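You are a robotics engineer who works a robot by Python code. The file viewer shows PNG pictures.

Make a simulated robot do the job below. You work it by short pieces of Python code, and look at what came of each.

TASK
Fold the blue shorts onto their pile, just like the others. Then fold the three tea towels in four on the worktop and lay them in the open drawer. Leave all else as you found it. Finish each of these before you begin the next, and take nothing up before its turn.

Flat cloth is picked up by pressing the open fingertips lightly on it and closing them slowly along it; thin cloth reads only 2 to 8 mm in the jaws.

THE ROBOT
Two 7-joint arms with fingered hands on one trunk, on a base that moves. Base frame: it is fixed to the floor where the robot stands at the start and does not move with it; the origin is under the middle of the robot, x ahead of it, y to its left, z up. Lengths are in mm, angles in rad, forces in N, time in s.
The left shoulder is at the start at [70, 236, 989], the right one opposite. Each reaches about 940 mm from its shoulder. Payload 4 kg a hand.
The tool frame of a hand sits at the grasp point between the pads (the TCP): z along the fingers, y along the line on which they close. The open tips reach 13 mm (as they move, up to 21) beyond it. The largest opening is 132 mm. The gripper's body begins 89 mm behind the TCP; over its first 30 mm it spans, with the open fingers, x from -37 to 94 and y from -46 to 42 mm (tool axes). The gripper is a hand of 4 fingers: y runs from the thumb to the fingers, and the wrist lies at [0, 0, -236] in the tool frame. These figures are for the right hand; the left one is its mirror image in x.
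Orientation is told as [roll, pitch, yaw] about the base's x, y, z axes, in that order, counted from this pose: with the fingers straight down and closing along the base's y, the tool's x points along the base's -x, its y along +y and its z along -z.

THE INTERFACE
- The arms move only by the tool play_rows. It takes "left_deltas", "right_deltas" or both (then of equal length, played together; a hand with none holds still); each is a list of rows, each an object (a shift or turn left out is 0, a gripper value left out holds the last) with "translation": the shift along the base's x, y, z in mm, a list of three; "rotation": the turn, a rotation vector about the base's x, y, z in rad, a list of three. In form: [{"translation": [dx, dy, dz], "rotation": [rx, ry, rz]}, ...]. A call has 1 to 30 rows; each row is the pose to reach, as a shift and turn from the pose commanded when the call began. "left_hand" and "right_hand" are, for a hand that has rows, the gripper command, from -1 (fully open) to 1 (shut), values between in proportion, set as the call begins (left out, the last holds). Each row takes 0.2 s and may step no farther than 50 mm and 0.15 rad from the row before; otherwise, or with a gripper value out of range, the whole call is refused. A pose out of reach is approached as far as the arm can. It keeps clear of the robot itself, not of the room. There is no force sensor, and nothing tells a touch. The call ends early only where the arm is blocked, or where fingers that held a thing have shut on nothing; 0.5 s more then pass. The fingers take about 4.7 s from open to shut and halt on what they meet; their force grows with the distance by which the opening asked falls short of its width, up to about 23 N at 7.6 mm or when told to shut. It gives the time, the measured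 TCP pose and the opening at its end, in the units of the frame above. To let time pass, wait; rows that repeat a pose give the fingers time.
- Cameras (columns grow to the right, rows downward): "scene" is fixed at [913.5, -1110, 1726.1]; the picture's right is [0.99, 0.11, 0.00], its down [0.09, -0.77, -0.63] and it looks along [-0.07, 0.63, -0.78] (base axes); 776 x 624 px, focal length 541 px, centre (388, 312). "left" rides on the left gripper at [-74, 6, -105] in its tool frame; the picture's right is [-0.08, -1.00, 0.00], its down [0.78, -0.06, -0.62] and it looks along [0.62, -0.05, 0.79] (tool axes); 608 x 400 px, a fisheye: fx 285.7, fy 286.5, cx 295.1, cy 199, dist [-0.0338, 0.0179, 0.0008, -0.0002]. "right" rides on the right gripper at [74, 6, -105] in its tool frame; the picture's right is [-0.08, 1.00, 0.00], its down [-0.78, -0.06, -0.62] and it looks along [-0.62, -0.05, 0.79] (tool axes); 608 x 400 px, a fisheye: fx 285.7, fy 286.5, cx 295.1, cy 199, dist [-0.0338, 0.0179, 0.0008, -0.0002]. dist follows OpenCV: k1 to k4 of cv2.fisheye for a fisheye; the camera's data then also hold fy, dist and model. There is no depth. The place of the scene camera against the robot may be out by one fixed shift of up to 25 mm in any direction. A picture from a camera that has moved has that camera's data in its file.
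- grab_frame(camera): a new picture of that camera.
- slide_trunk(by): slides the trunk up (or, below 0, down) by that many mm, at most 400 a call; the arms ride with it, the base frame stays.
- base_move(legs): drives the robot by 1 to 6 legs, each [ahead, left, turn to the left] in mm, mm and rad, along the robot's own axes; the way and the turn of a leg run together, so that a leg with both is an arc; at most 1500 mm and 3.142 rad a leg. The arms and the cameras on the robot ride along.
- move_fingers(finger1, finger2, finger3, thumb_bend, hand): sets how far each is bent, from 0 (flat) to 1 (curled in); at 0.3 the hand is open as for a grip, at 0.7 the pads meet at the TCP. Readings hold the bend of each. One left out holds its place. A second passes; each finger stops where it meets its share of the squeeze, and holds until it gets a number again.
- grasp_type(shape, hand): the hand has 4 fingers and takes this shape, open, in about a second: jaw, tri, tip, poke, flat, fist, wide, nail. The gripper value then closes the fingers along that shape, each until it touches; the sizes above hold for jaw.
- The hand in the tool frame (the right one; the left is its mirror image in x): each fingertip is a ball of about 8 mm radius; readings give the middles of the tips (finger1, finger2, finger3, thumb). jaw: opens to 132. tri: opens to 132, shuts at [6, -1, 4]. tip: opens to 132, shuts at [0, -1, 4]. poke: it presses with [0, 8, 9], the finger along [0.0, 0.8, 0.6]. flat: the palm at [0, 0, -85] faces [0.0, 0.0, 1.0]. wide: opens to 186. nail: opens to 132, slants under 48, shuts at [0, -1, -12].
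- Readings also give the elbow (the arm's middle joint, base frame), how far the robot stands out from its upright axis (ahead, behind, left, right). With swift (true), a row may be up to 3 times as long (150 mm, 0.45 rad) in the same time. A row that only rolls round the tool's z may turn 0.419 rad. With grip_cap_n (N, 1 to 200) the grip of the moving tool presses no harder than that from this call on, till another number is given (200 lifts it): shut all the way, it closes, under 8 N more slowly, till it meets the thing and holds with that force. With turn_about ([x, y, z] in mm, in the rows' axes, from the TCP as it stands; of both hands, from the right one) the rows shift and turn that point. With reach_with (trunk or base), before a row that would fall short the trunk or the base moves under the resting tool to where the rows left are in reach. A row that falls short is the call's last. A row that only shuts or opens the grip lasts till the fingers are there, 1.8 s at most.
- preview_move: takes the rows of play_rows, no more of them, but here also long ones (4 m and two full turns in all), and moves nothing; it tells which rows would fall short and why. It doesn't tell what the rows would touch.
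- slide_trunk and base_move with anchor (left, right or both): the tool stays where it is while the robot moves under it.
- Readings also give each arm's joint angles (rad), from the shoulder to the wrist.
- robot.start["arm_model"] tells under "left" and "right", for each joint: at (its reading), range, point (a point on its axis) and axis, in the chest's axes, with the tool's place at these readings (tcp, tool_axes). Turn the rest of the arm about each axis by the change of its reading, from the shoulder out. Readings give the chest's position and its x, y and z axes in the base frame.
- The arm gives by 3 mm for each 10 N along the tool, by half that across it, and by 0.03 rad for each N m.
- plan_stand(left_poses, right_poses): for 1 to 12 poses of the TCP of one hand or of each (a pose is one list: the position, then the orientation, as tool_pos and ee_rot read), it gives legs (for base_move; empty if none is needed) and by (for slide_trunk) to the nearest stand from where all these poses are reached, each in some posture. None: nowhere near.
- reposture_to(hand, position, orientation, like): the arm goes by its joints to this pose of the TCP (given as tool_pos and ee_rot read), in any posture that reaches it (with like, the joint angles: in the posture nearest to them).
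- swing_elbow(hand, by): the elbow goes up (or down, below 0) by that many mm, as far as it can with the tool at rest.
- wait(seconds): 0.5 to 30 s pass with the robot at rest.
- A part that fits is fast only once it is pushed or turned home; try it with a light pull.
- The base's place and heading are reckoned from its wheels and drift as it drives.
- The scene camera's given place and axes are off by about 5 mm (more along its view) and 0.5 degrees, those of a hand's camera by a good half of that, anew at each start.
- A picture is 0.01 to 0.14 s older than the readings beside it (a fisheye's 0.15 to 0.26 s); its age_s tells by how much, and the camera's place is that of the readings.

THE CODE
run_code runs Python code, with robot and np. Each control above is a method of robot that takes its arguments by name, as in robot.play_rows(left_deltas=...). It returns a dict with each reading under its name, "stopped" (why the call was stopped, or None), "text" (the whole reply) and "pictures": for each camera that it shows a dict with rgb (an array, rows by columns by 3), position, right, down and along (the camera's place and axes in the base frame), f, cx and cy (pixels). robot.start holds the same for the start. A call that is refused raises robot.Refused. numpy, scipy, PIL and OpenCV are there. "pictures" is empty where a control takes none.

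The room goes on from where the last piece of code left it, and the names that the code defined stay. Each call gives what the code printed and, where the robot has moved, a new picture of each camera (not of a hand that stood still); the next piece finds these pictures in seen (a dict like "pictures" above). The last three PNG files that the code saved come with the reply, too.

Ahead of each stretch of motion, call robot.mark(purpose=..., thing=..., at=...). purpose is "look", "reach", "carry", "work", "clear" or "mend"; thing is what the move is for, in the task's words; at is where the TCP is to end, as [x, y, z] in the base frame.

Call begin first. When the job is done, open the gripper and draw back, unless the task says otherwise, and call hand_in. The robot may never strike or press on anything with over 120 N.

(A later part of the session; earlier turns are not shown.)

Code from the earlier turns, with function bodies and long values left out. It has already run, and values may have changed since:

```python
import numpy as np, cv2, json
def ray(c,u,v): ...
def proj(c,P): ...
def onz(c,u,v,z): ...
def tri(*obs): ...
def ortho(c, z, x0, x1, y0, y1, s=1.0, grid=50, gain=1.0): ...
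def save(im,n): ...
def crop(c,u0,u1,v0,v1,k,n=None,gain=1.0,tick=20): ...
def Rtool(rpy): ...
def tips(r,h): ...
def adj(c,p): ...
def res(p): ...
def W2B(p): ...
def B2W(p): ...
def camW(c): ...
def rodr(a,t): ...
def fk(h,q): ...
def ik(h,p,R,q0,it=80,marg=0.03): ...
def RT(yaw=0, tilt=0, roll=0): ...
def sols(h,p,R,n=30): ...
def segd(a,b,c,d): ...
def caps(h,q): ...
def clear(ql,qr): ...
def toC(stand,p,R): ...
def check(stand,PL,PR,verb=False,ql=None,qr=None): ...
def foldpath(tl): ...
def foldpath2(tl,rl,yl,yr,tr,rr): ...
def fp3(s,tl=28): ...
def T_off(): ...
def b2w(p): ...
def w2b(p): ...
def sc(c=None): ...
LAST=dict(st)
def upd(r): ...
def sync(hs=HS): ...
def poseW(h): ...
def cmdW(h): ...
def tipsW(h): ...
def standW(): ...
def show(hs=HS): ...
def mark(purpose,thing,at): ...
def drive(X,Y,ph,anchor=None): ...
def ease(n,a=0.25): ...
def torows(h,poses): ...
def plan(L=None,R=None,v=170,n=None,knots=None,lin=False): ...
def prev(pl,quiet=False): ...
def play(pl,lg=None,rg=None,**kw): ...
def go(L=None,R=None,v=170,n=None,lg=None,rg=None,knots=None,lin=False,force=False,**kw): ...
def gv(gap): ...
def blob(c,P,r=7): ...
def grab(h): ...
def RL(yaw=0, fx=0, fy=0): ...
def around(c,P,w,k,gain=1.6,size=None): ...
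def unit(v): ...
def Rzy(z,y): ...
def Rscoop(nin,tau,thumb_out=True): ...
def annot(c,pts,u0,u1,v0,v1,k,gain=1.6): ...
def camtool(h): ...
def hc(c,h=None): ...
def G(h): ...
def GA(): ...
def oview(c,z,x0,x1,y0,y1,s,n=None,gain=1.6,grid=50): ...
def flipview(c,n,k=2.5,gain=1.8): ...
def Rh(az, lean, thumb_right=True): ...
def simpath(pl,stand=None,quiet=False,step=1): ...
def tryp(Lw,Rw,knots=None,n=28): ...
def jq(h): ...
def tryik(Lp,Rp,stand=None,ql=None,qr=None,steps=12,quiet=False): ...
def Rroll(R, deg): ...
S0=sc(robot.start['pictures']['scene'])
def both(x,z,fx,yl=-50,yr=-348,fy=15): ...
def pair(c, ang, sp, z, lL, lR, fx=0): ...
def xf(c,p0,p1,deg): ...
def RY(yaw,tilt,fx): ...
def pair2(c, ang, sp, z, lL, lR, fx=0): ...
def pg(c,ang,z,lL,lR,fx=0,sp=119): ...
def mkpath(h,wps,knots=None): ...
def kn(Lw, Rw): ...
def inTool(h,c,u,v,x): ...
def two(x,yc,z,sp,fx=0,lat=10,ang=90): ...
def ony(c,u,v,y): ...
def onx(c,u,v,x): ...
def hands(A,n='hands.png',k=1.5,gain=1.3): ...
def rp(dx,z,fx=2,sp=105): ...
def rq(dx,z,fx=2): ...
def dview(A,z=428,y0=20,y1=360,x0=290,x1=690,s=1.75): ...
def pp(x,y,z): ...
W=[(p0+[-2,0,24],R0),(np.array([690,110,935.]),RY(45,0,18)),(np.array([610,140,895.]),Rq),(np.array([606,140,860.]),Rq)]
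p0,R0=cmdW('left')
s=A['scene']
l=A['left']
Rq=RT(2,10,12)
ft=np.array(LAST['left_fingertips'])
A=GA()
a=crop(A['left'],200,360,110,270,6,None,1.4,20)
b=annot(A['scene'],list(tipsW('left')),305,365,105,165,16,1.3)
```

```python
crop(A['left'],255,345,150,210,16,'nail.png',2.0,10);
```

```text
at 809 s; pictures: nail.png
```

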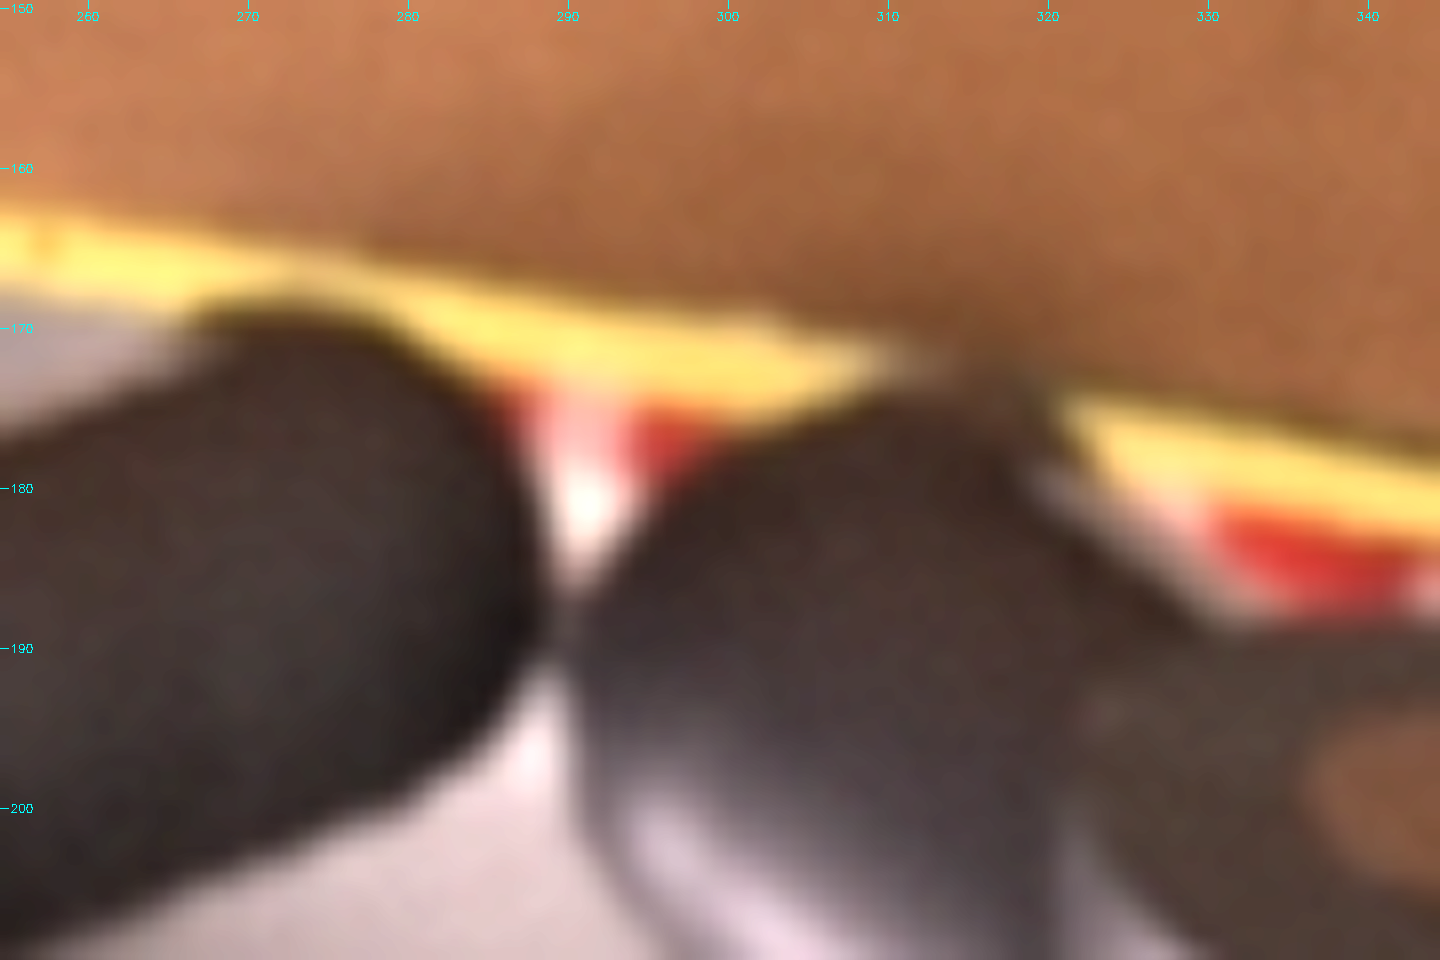

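```python
def tape():
    c=G('scene');im=ortho(c,855,625,700,15,60,4,0).astype(float).sum(2)
    prof=im.max(1)-np.median(im,1);xs=700-np.arange(len(prof))/4
    return c
p0,R0=cmdW('left')
for dx in (7,):
    go([(p0+[dx,0.5,1.0],R0)],None,n=3)
    e=poseW('left')[0]-cmdW('left')[0];print(dx,e.round(1),tipsW('left').round(1).tolist())
A=GA()
a=crop(A['left'],230,390,110,270,6,None,1.6,20);b=annot(A['scene'],list(tipsW('left')),305,365,105,165,16,1.3)
save(np.hstack([a,b]),'push7.png')
```

```text
7 [-1.   0.6  0.8] [[641.6, 221.8, 884.7], [621.8, 141.9, 863.3], [596.8, 221.6, 877.0], [622.2, 130.4, 862.3]]
at 814 s; pictures: scene, left, push7.png
```

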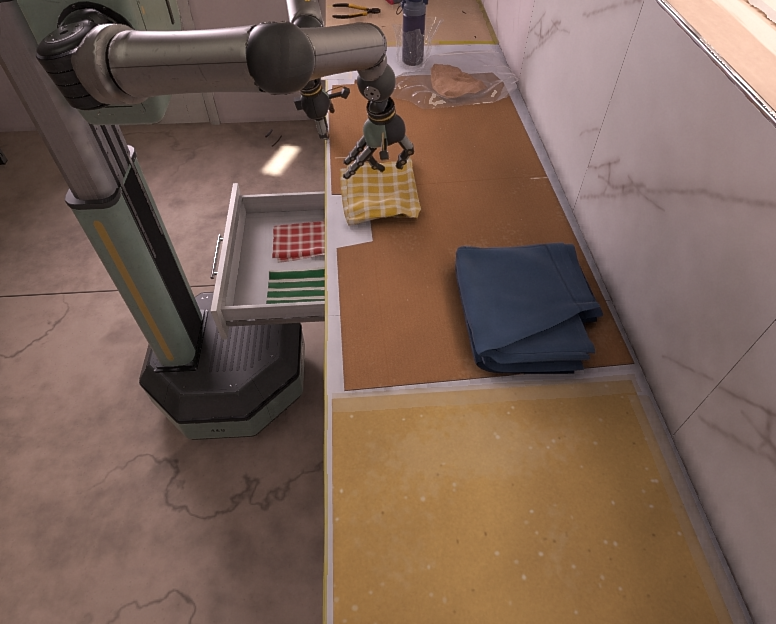

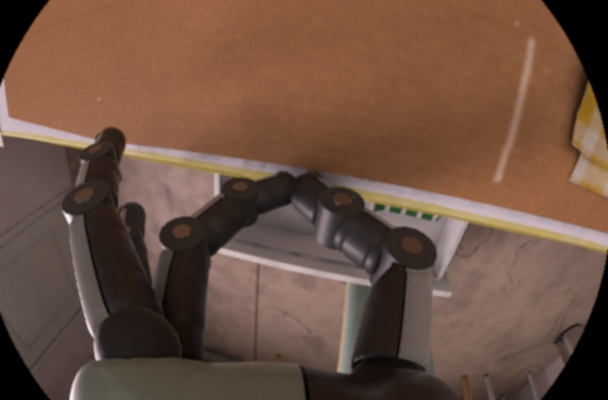

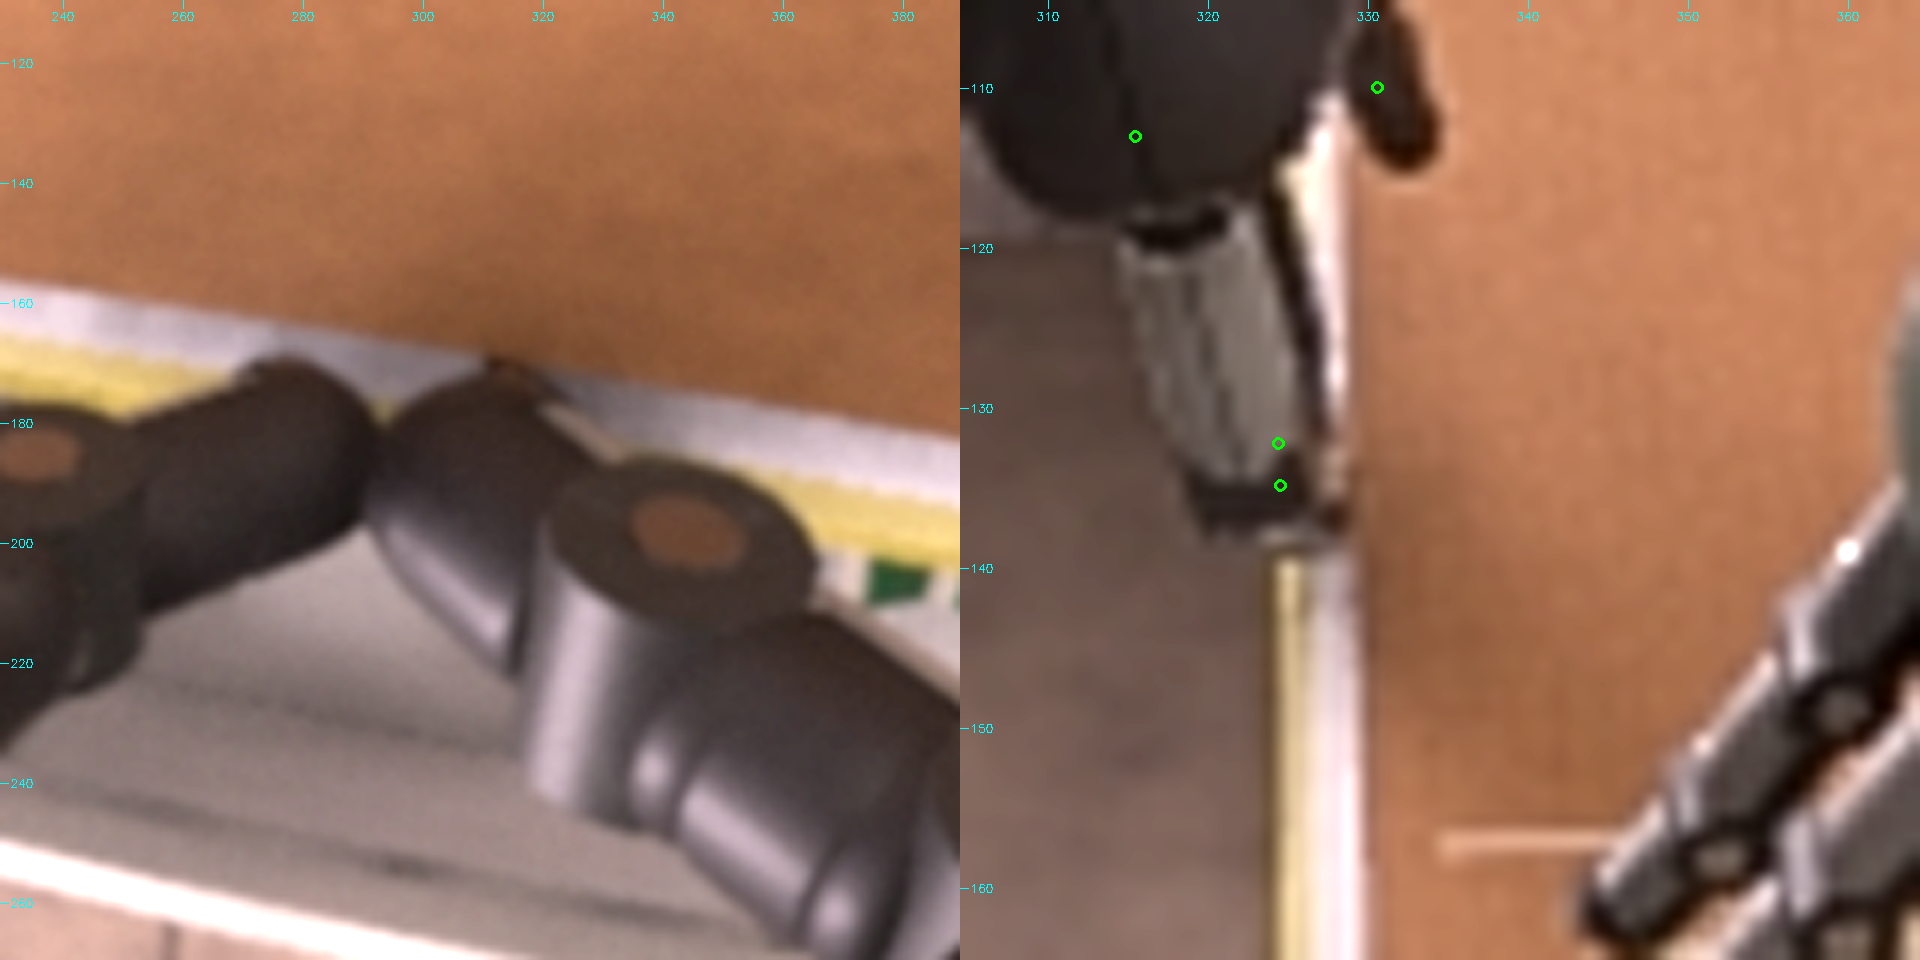

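```python
s=A['scene']
b=np.hstack([ortho(S0,855,590,1260,200,620,1.5,50,1.2),ortho(s,855,590,1260,200,620,1.5,50,1.2)]);save(b,'c7.png')
a=np.vstack([crop(S0,360,540,40,125,7,None,1.2,10),crop(s,360,540,40,125,7,None,1.2,10)]);save(a,'bag.png')
```

```text
at 814 s; pictures: c7.png, bag.png
```

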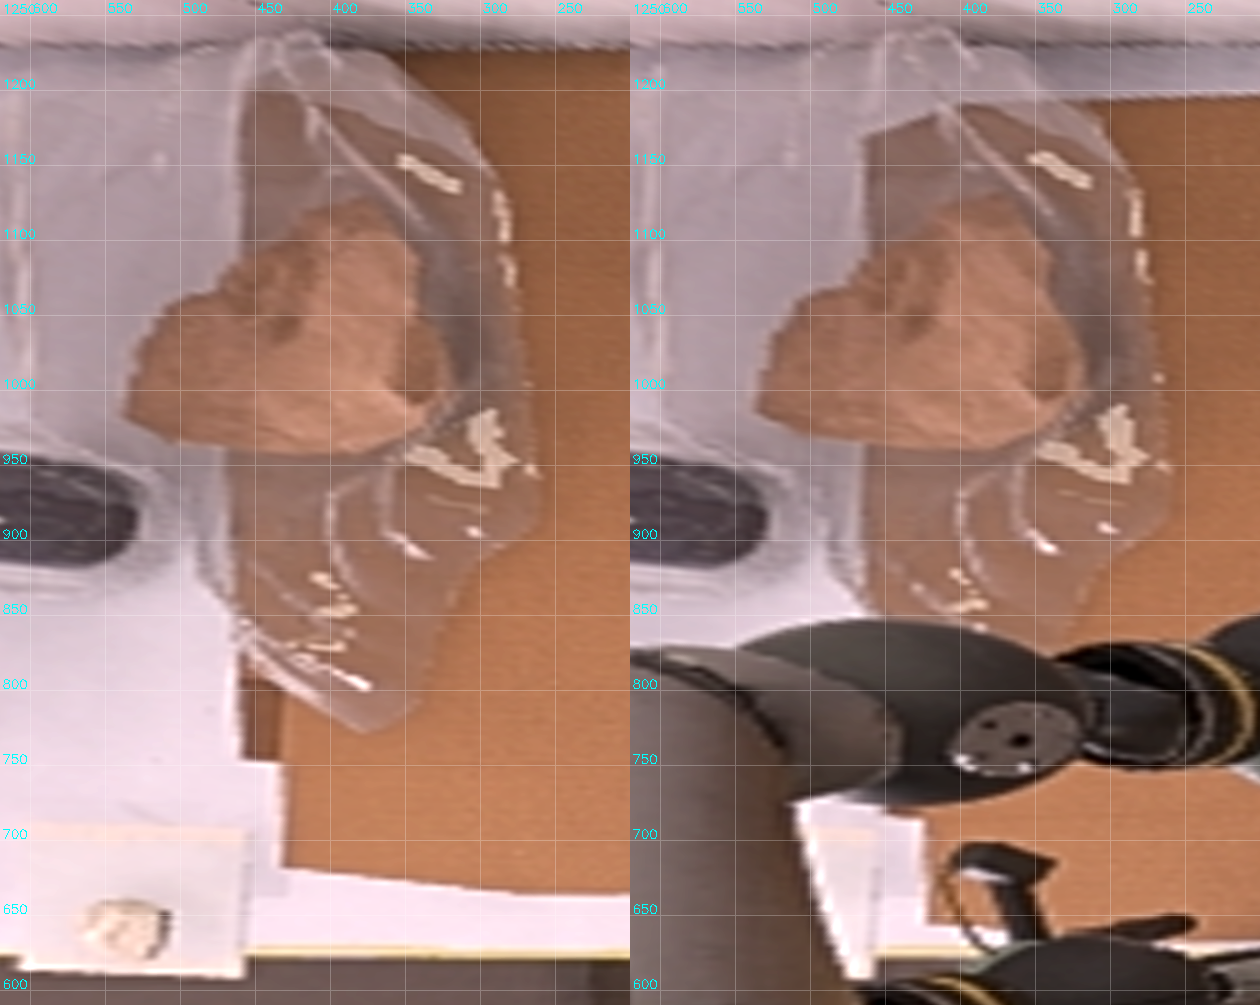

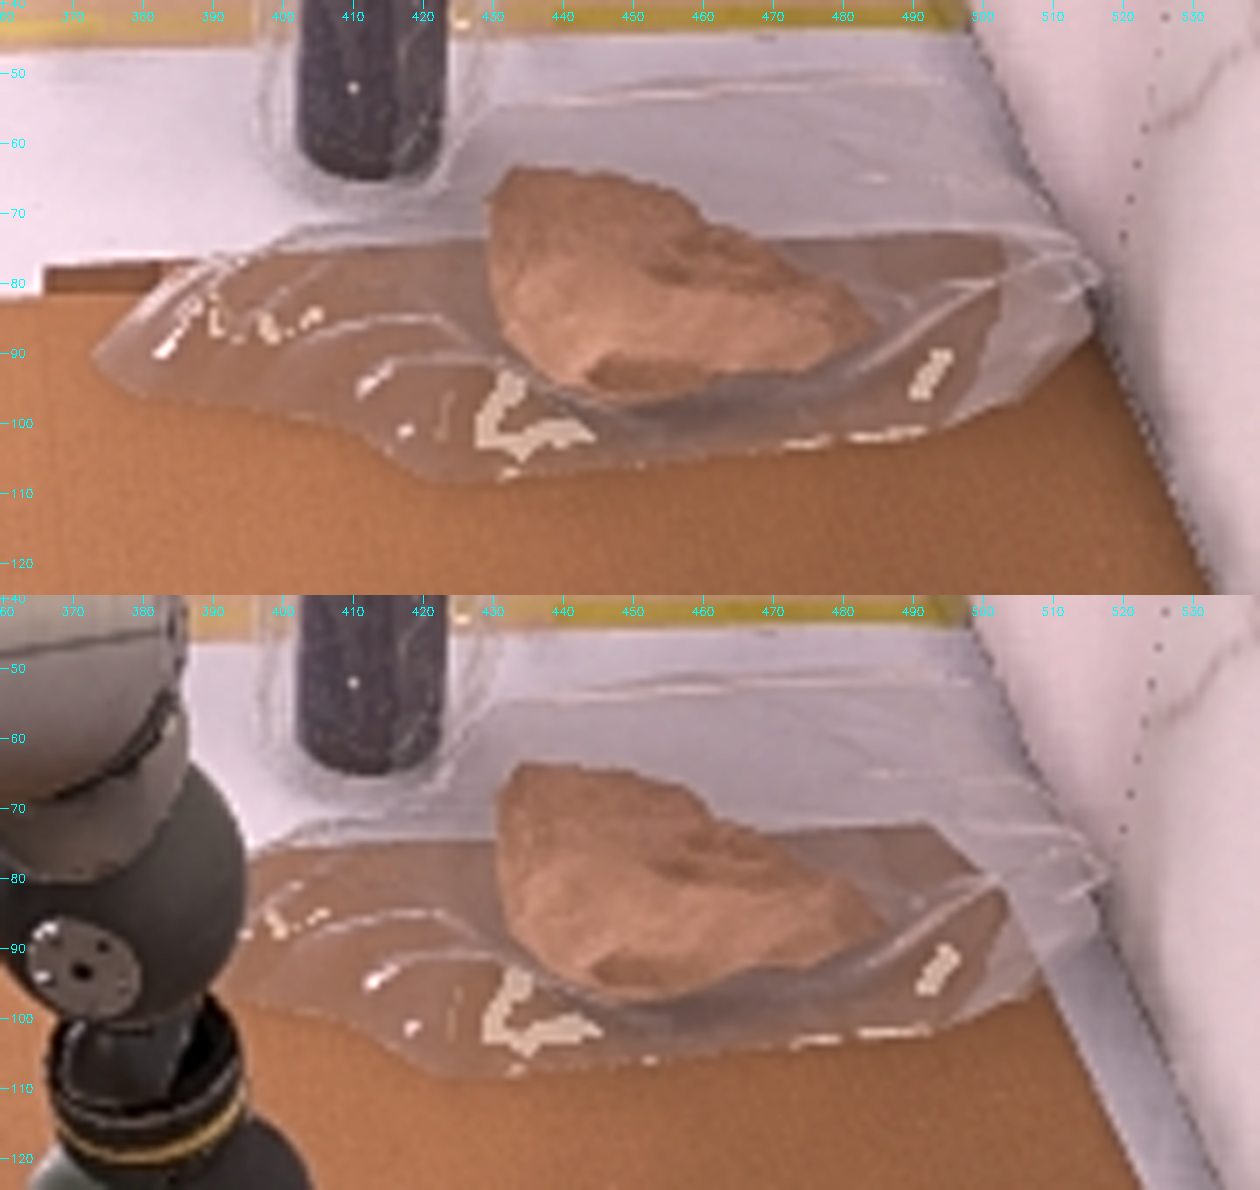

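```python
p0,R0=cmdW('left')
for dx in (12,24):
    go([(p0+[dx,dx*0.2,0],R0)],None,n=4)
    e=poseW('left')[0]-cmdW('left')[0];print(dx,e.round(1))
    if np.linalg.norm(e)>4: break
A=GA();s=A['scene']
b=np.hstack([ortho(S0,855,590,1260,-750,620,0.68,100,1.2),ortho(s,855,590,1260,-750,620,0.68,100,1.2)]);save(b,'c8.png')
a=np.vstack([crop(S0,320,560,40,190,4,None,1.2,10),crop(s,320,560,40,190,4,None,1.2,10)]);save(a,'bag8.png')
```

```text
12 [-1.4  1.2  0.8]
24 [-1.5  1.6  1.2]
at 822 s; pictures: scene, left, c8.png, bag8.png
```

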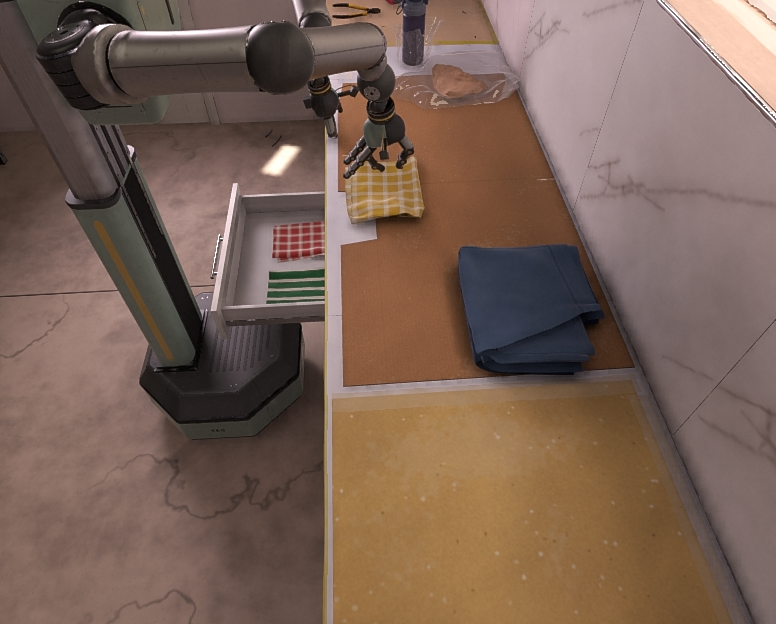

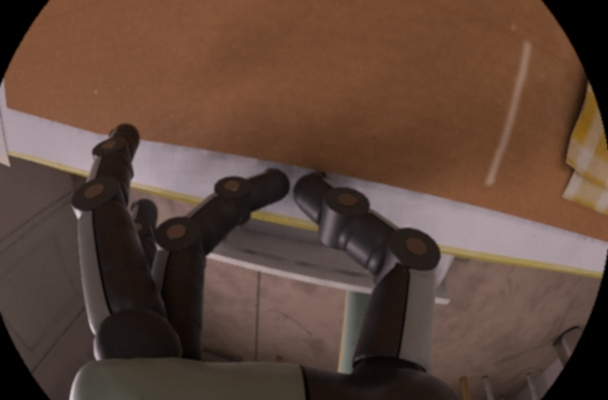

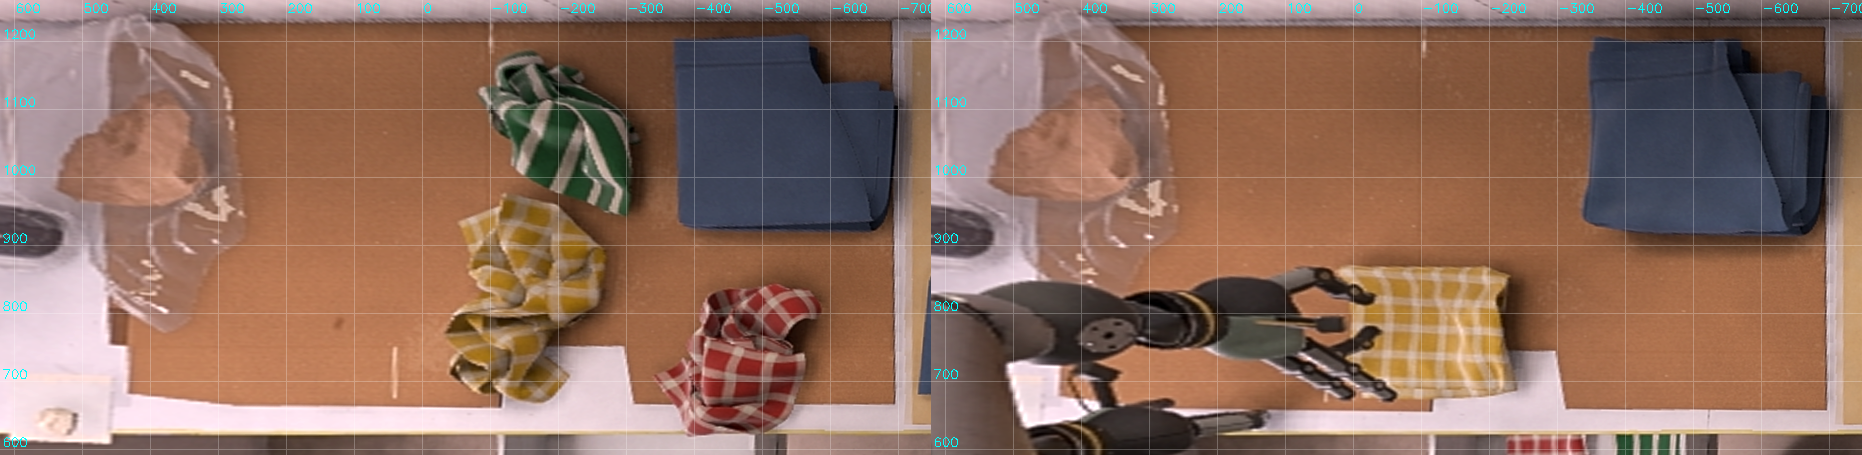

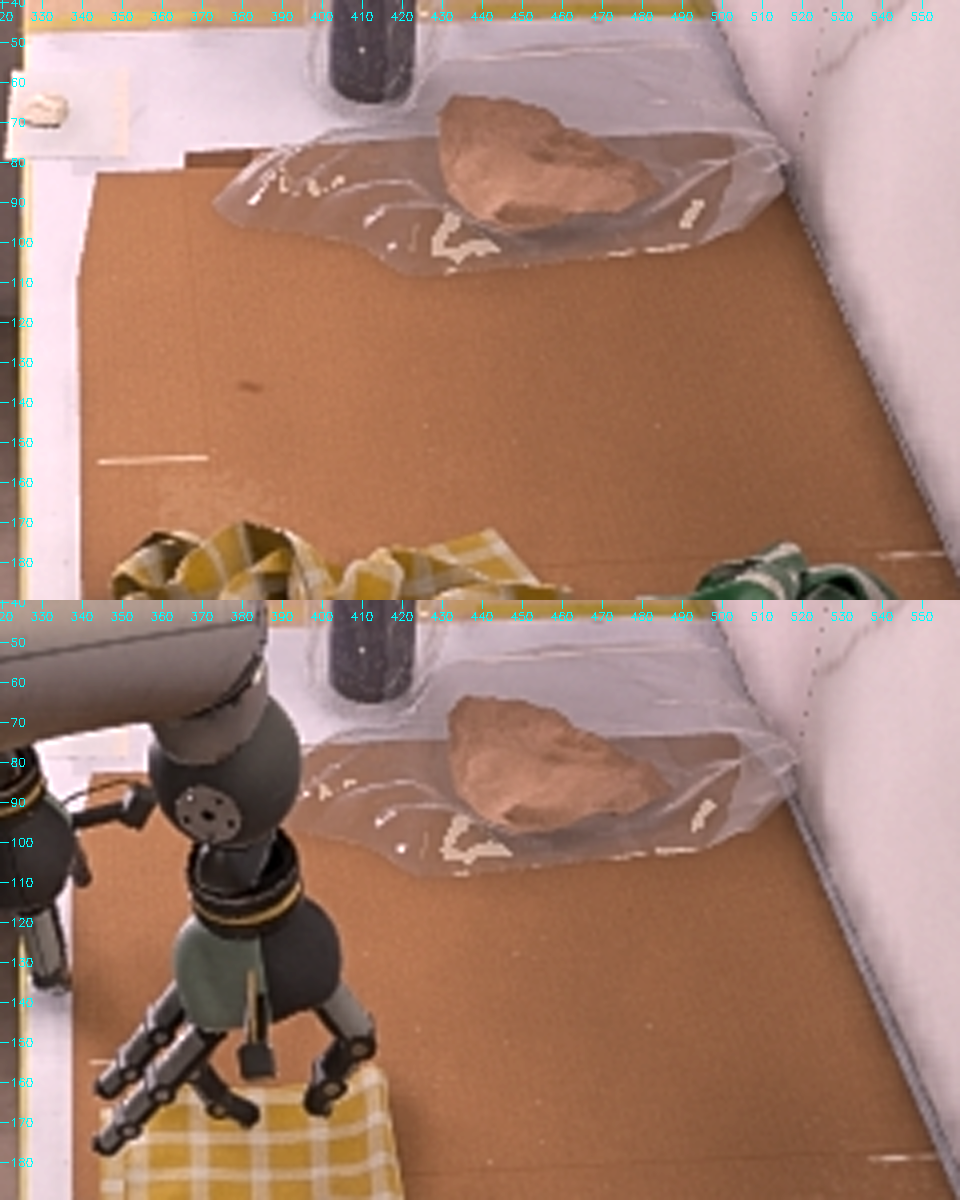

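```python
p0,R0=cmdW('left')
pL,pR=two(872,-122,925,150,3,8)
mark('reach','yellow tea towel',[868,-122,874])
Lw=[(p0+[-6,0,22],R0),(np.array([720,70,945.]),RY(45,-4,8)),pL]
Rw=[(cmdW('right')[0]+[5,-5,0],cmdW('right')[1]),(np.array([830,-190,955.]),pR[1]),pR]
go(Lw,Rw,v=200,knots=kn(Lw,Rw),lg=gv(25),rg=gv(28))
show()
A=GA();hands(A)
a=oview(A['left'],875,760,940,-260,40,3,None,1.4,20);b=oview(A['right'],880,760,940,-260,40,3,None,1.6,20)
save(np.hstack([a,b]),'oy.png')
crop(A['scene'],335,440,130,230,9,'sy.png',1.3,10);
```

```text
left W [871.2 -45.9 925.2] cmd [872. -47. 925.] z [ 0.05 -0.14 -0.99] y [-1.   -0.   -0.05] gap 26.2 q [ 1.56  0.18 -1.81  0.96 -1.22  0.18 -0.74]
right W [ 870.9 -197.1  924.9] cmd [ 872. -197.  925.] z [ 0.05  0.14 -0.99] y [-1.   -0.   -0.06] gap 27.0 q [ 1.68  0.21 -2.1   1.08 -1.01  0.36 -0.61]
stand [ 202.2 -107.5   -0.1 1305.9] t 827.7
at 828 s; pictures: scene, right, left, hands.png, oy.png, sy.png
```

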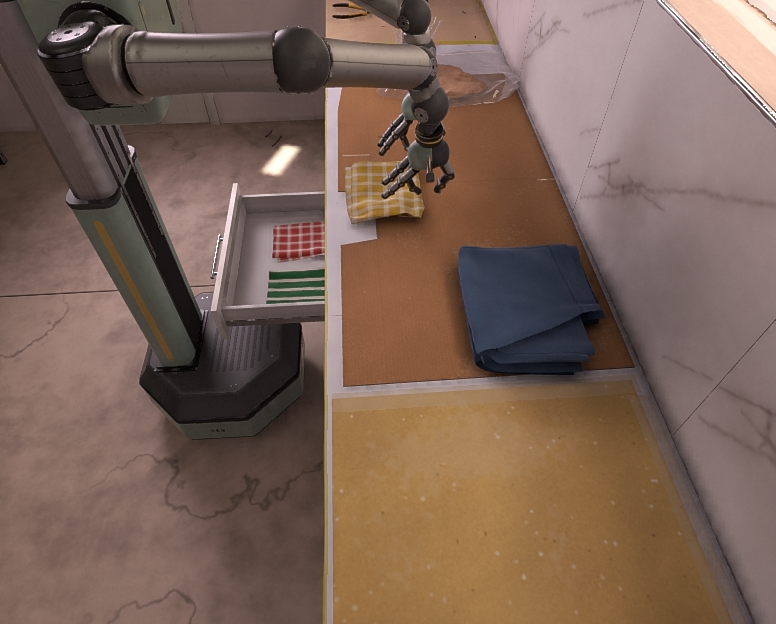

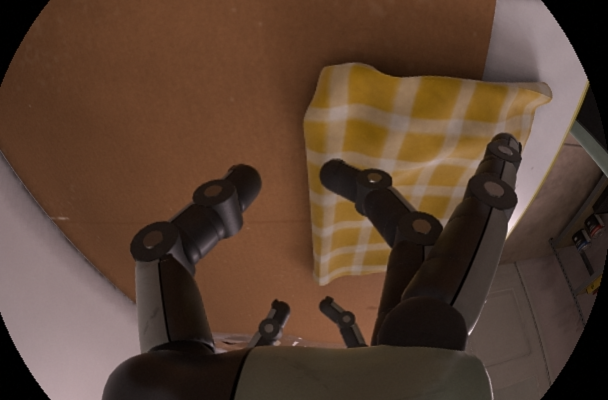

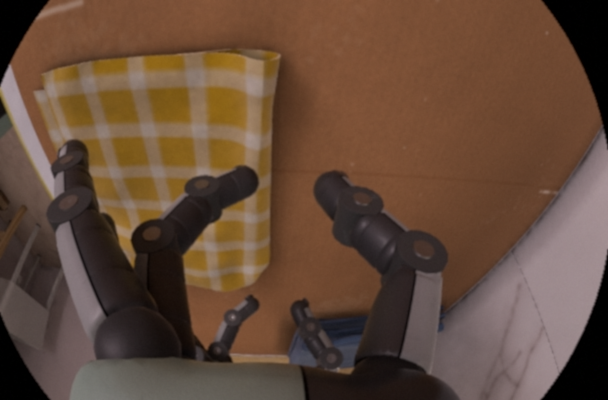

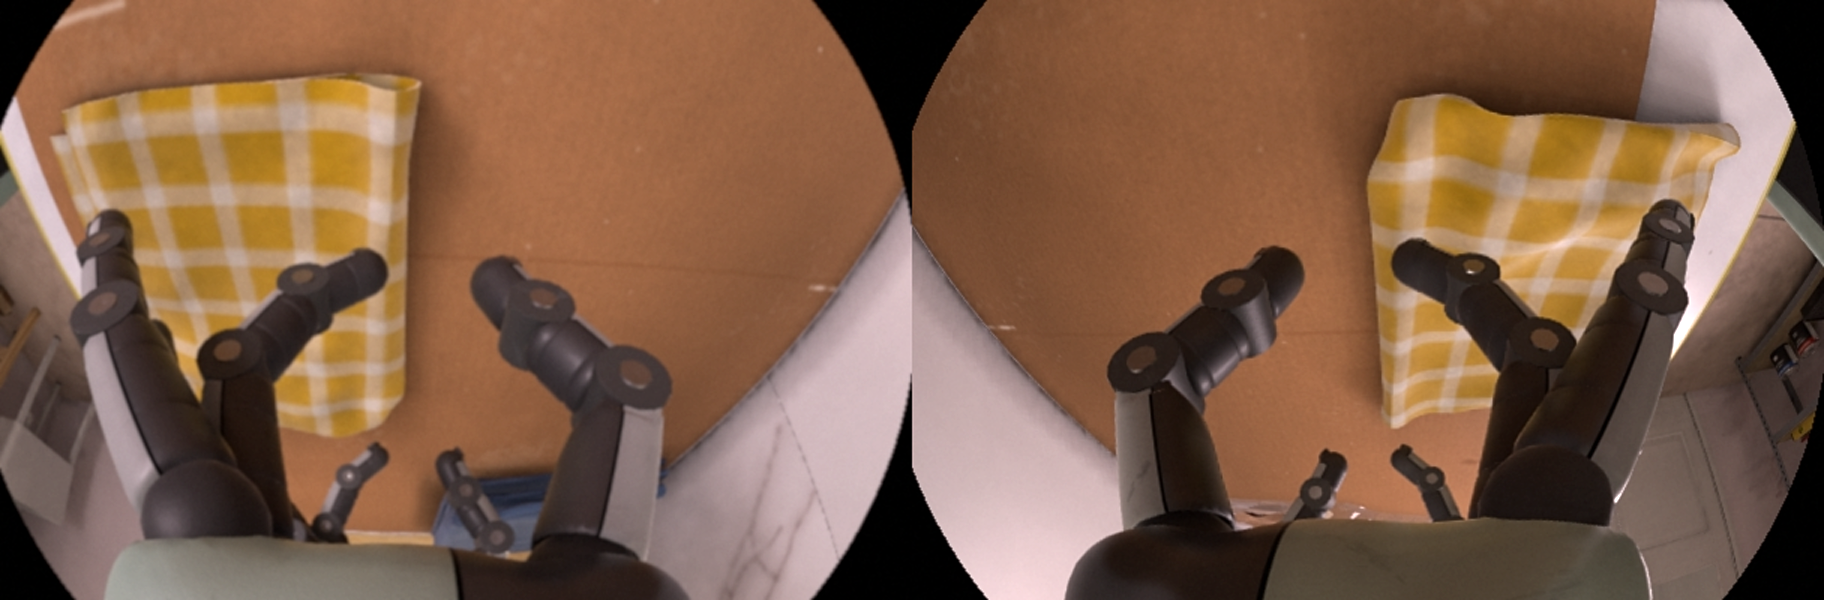

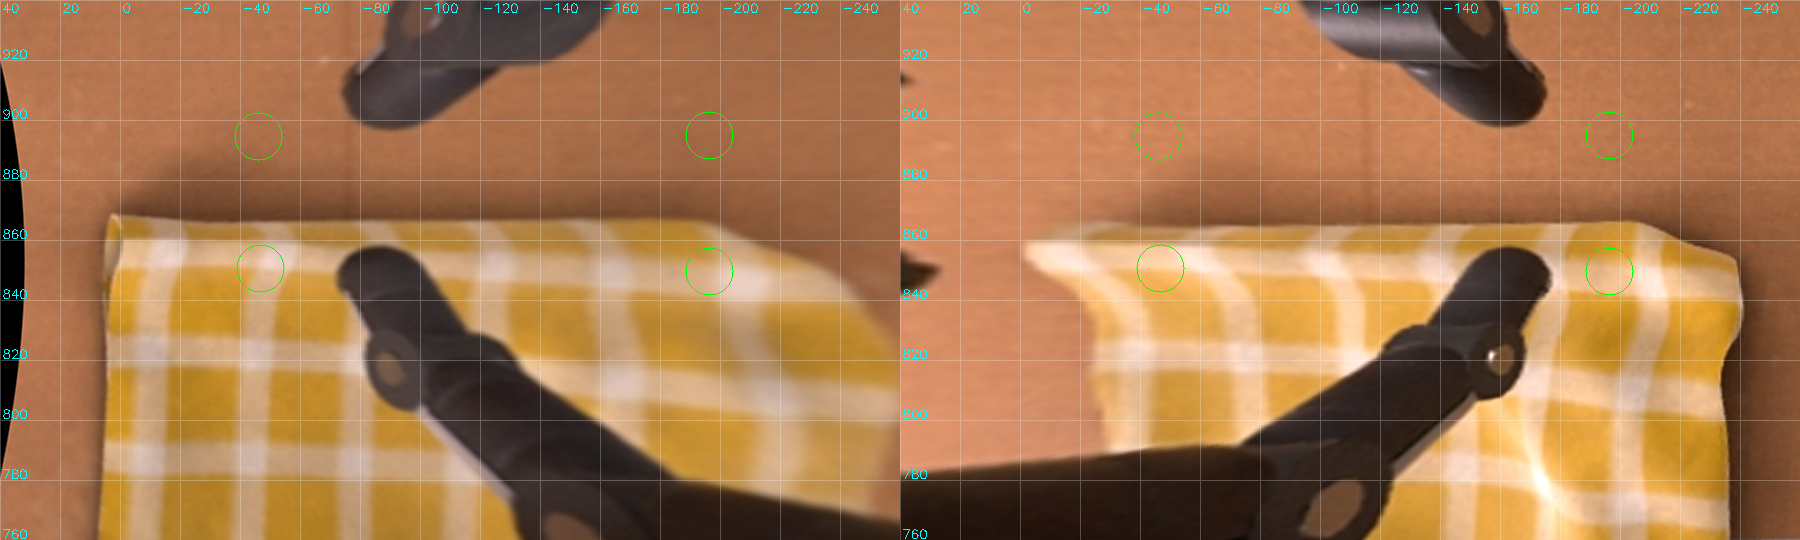

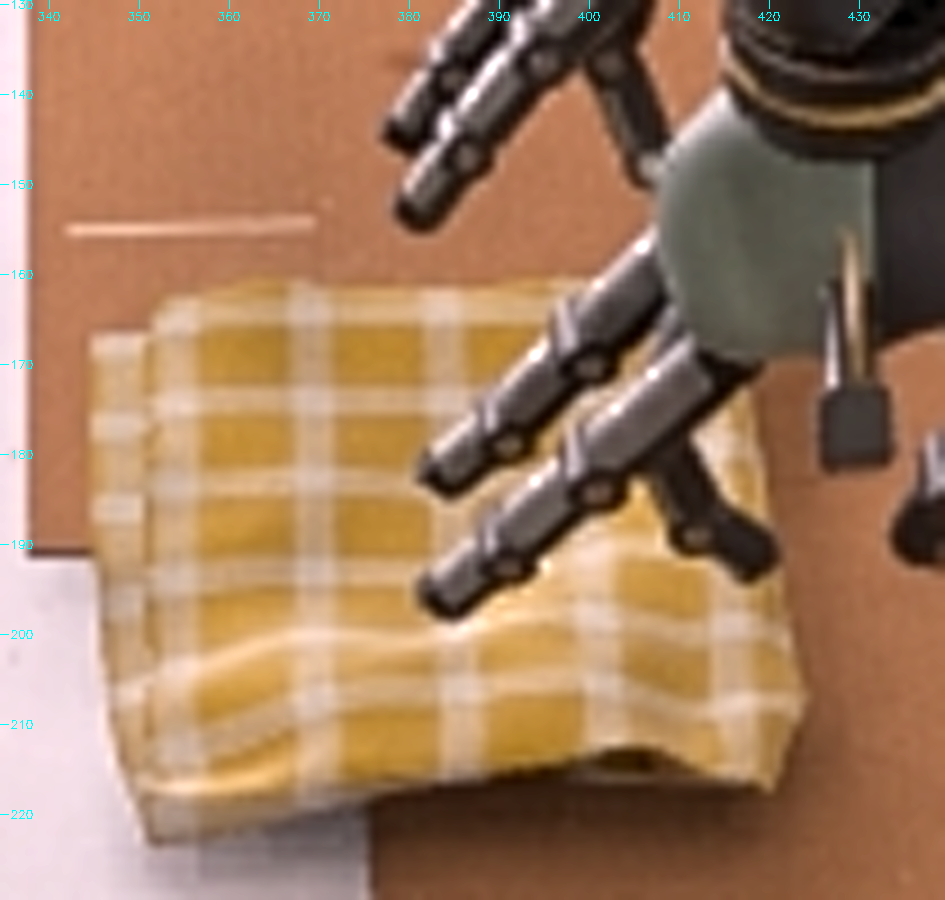

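```python
yc=-124;sp=152
P=[two(862,yc,897,sp,3,8),two(857,yc,884,sp,3,8),two(853,yc,873.5,sp,3,8)]
Lw=[p[0] for p in P];Rw=[p[1] for p in P]
go(Lw,Rw,n=7,knots=kn(Lw,Rw),lg=gv(32),rg=gv(32))
print(poseW('left')[0].round(1),poseW('right')[0].round(1))
p=P[-1]
go([p[0]],[p[1]],n=8,lg=1,rg=1)
show()
A=GA()
a=crop(A['left'],190,370,60,260,5,None,1.5,20);b=crop(A['right'],200,380,60,260,5,None,1.8,20)
save(np.hstack([a,b]),'oy2.png')
```

```text
[851.4 -47.  874.2] [ 852.3 -200.   875.2]
left W [851.  -46.8 875.2] cmd [853.  -48.  873.5] z [ 0.05 -0.14 -0.99] y [-1.   -0.01 -0.05] gap 0.0 q [ 1.47  0.2  -1.82  1.01 -1.15  0.11 -0.72]
right W [ 851.6 -200.4  874.7] cmd [ 853.  -200.   873.5] z [ 0.05  0.14 -0.99] y [-1.    0.   -0.05] gap 0.0 q [ 1.6   0.23 -2.1   1.12 -0.95  0.28 -0.6 ]
stand [ 202.2 -107.5   -0.1 1306.1] t 834.1
at 834 s; pictures: scene, right, left, oy2.png
```

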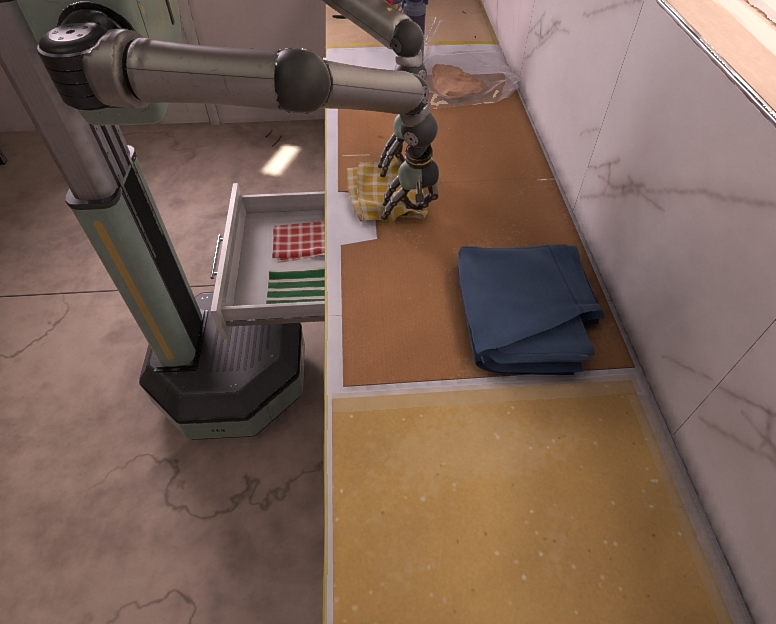

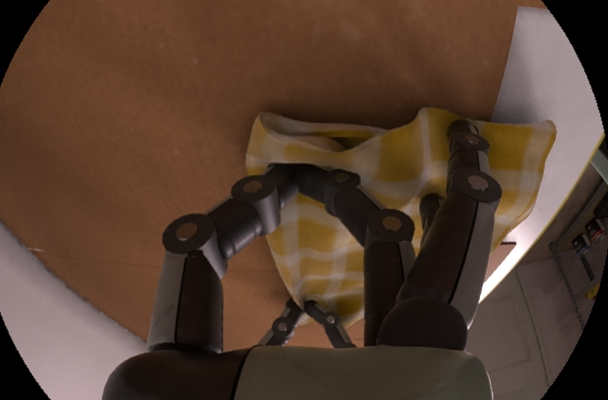

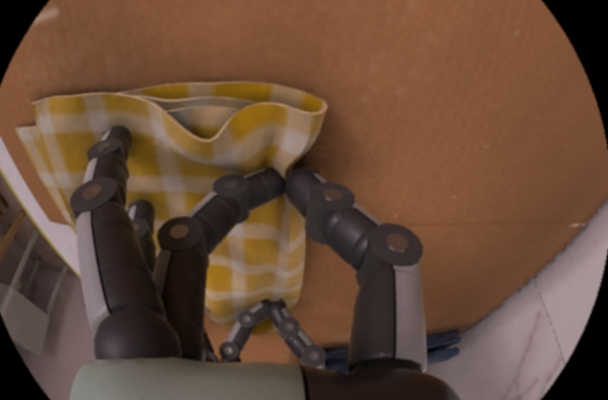

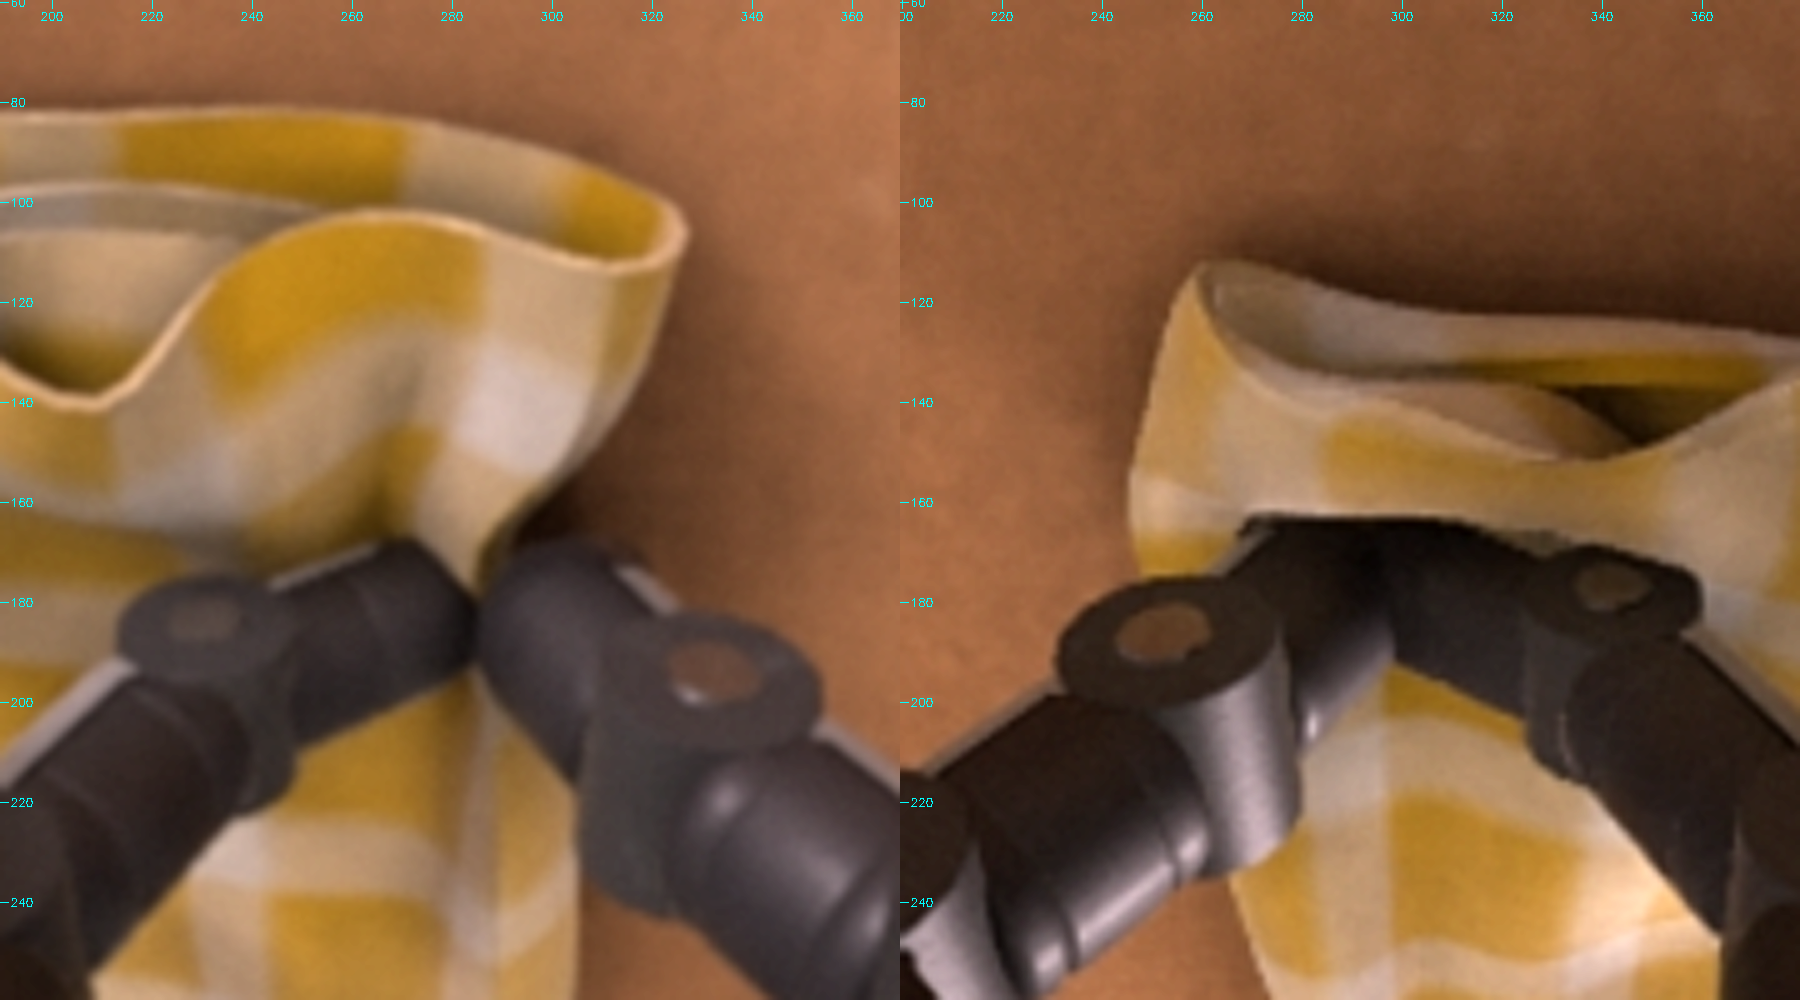

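```python
mark('mend','yellow tea towel',[872,yc,876])
p=two(853,yc,880,sp,3,8)
go([p[0]],[p[1]],n=4,lg=gv(30),rg=gv(30))
P=[two(858,yc,903,sp,0,8),two(880,yc,912,sp,-6,8)]
Lw=[p[0] for p in P];Rw=[p[1] for p in P]
go(Lw,Rw,n=5,knots=kn(Lw,Rw))
show()
A=GA();hands(A)
a=oview(A['left'],872,760,940,-260,40,3,None,1.4,20);b=oview(A['right'],875,760,940,-260,40,3,None,1.6,20)
save(np.hstack([a,b]),'oy3.png')
crop(A['scene'],335,450,140,230,9,'sy3.png',1.3,10);
```

```text
left W [878.8 -46.8 911.7] cmd [880. -48. 912.] z [-0.1  -0.14 -0.99] y [-0.99 -0.01  0.1 ] gap 30.2 q [ 1.52 -0.17 -2.28  0.35 -1.22  0.8  -0.9 ]
right W [ 879.5 -201.2  911.8] cmd [ 880. -200.  912.] z [-0.1   0.14 -0.98] y [-0.99 -0.    0.1 ] gap 30.0 q [ 1.6  -0.03 -2.3   0.61 -1.09  0.77 -0.78]
stand [ 202.2 -107.5   -0.1 1306.7] t 837.7
at 838 s; pictures: scene, right, left, hands.png, oy3.png, sy3.png
```

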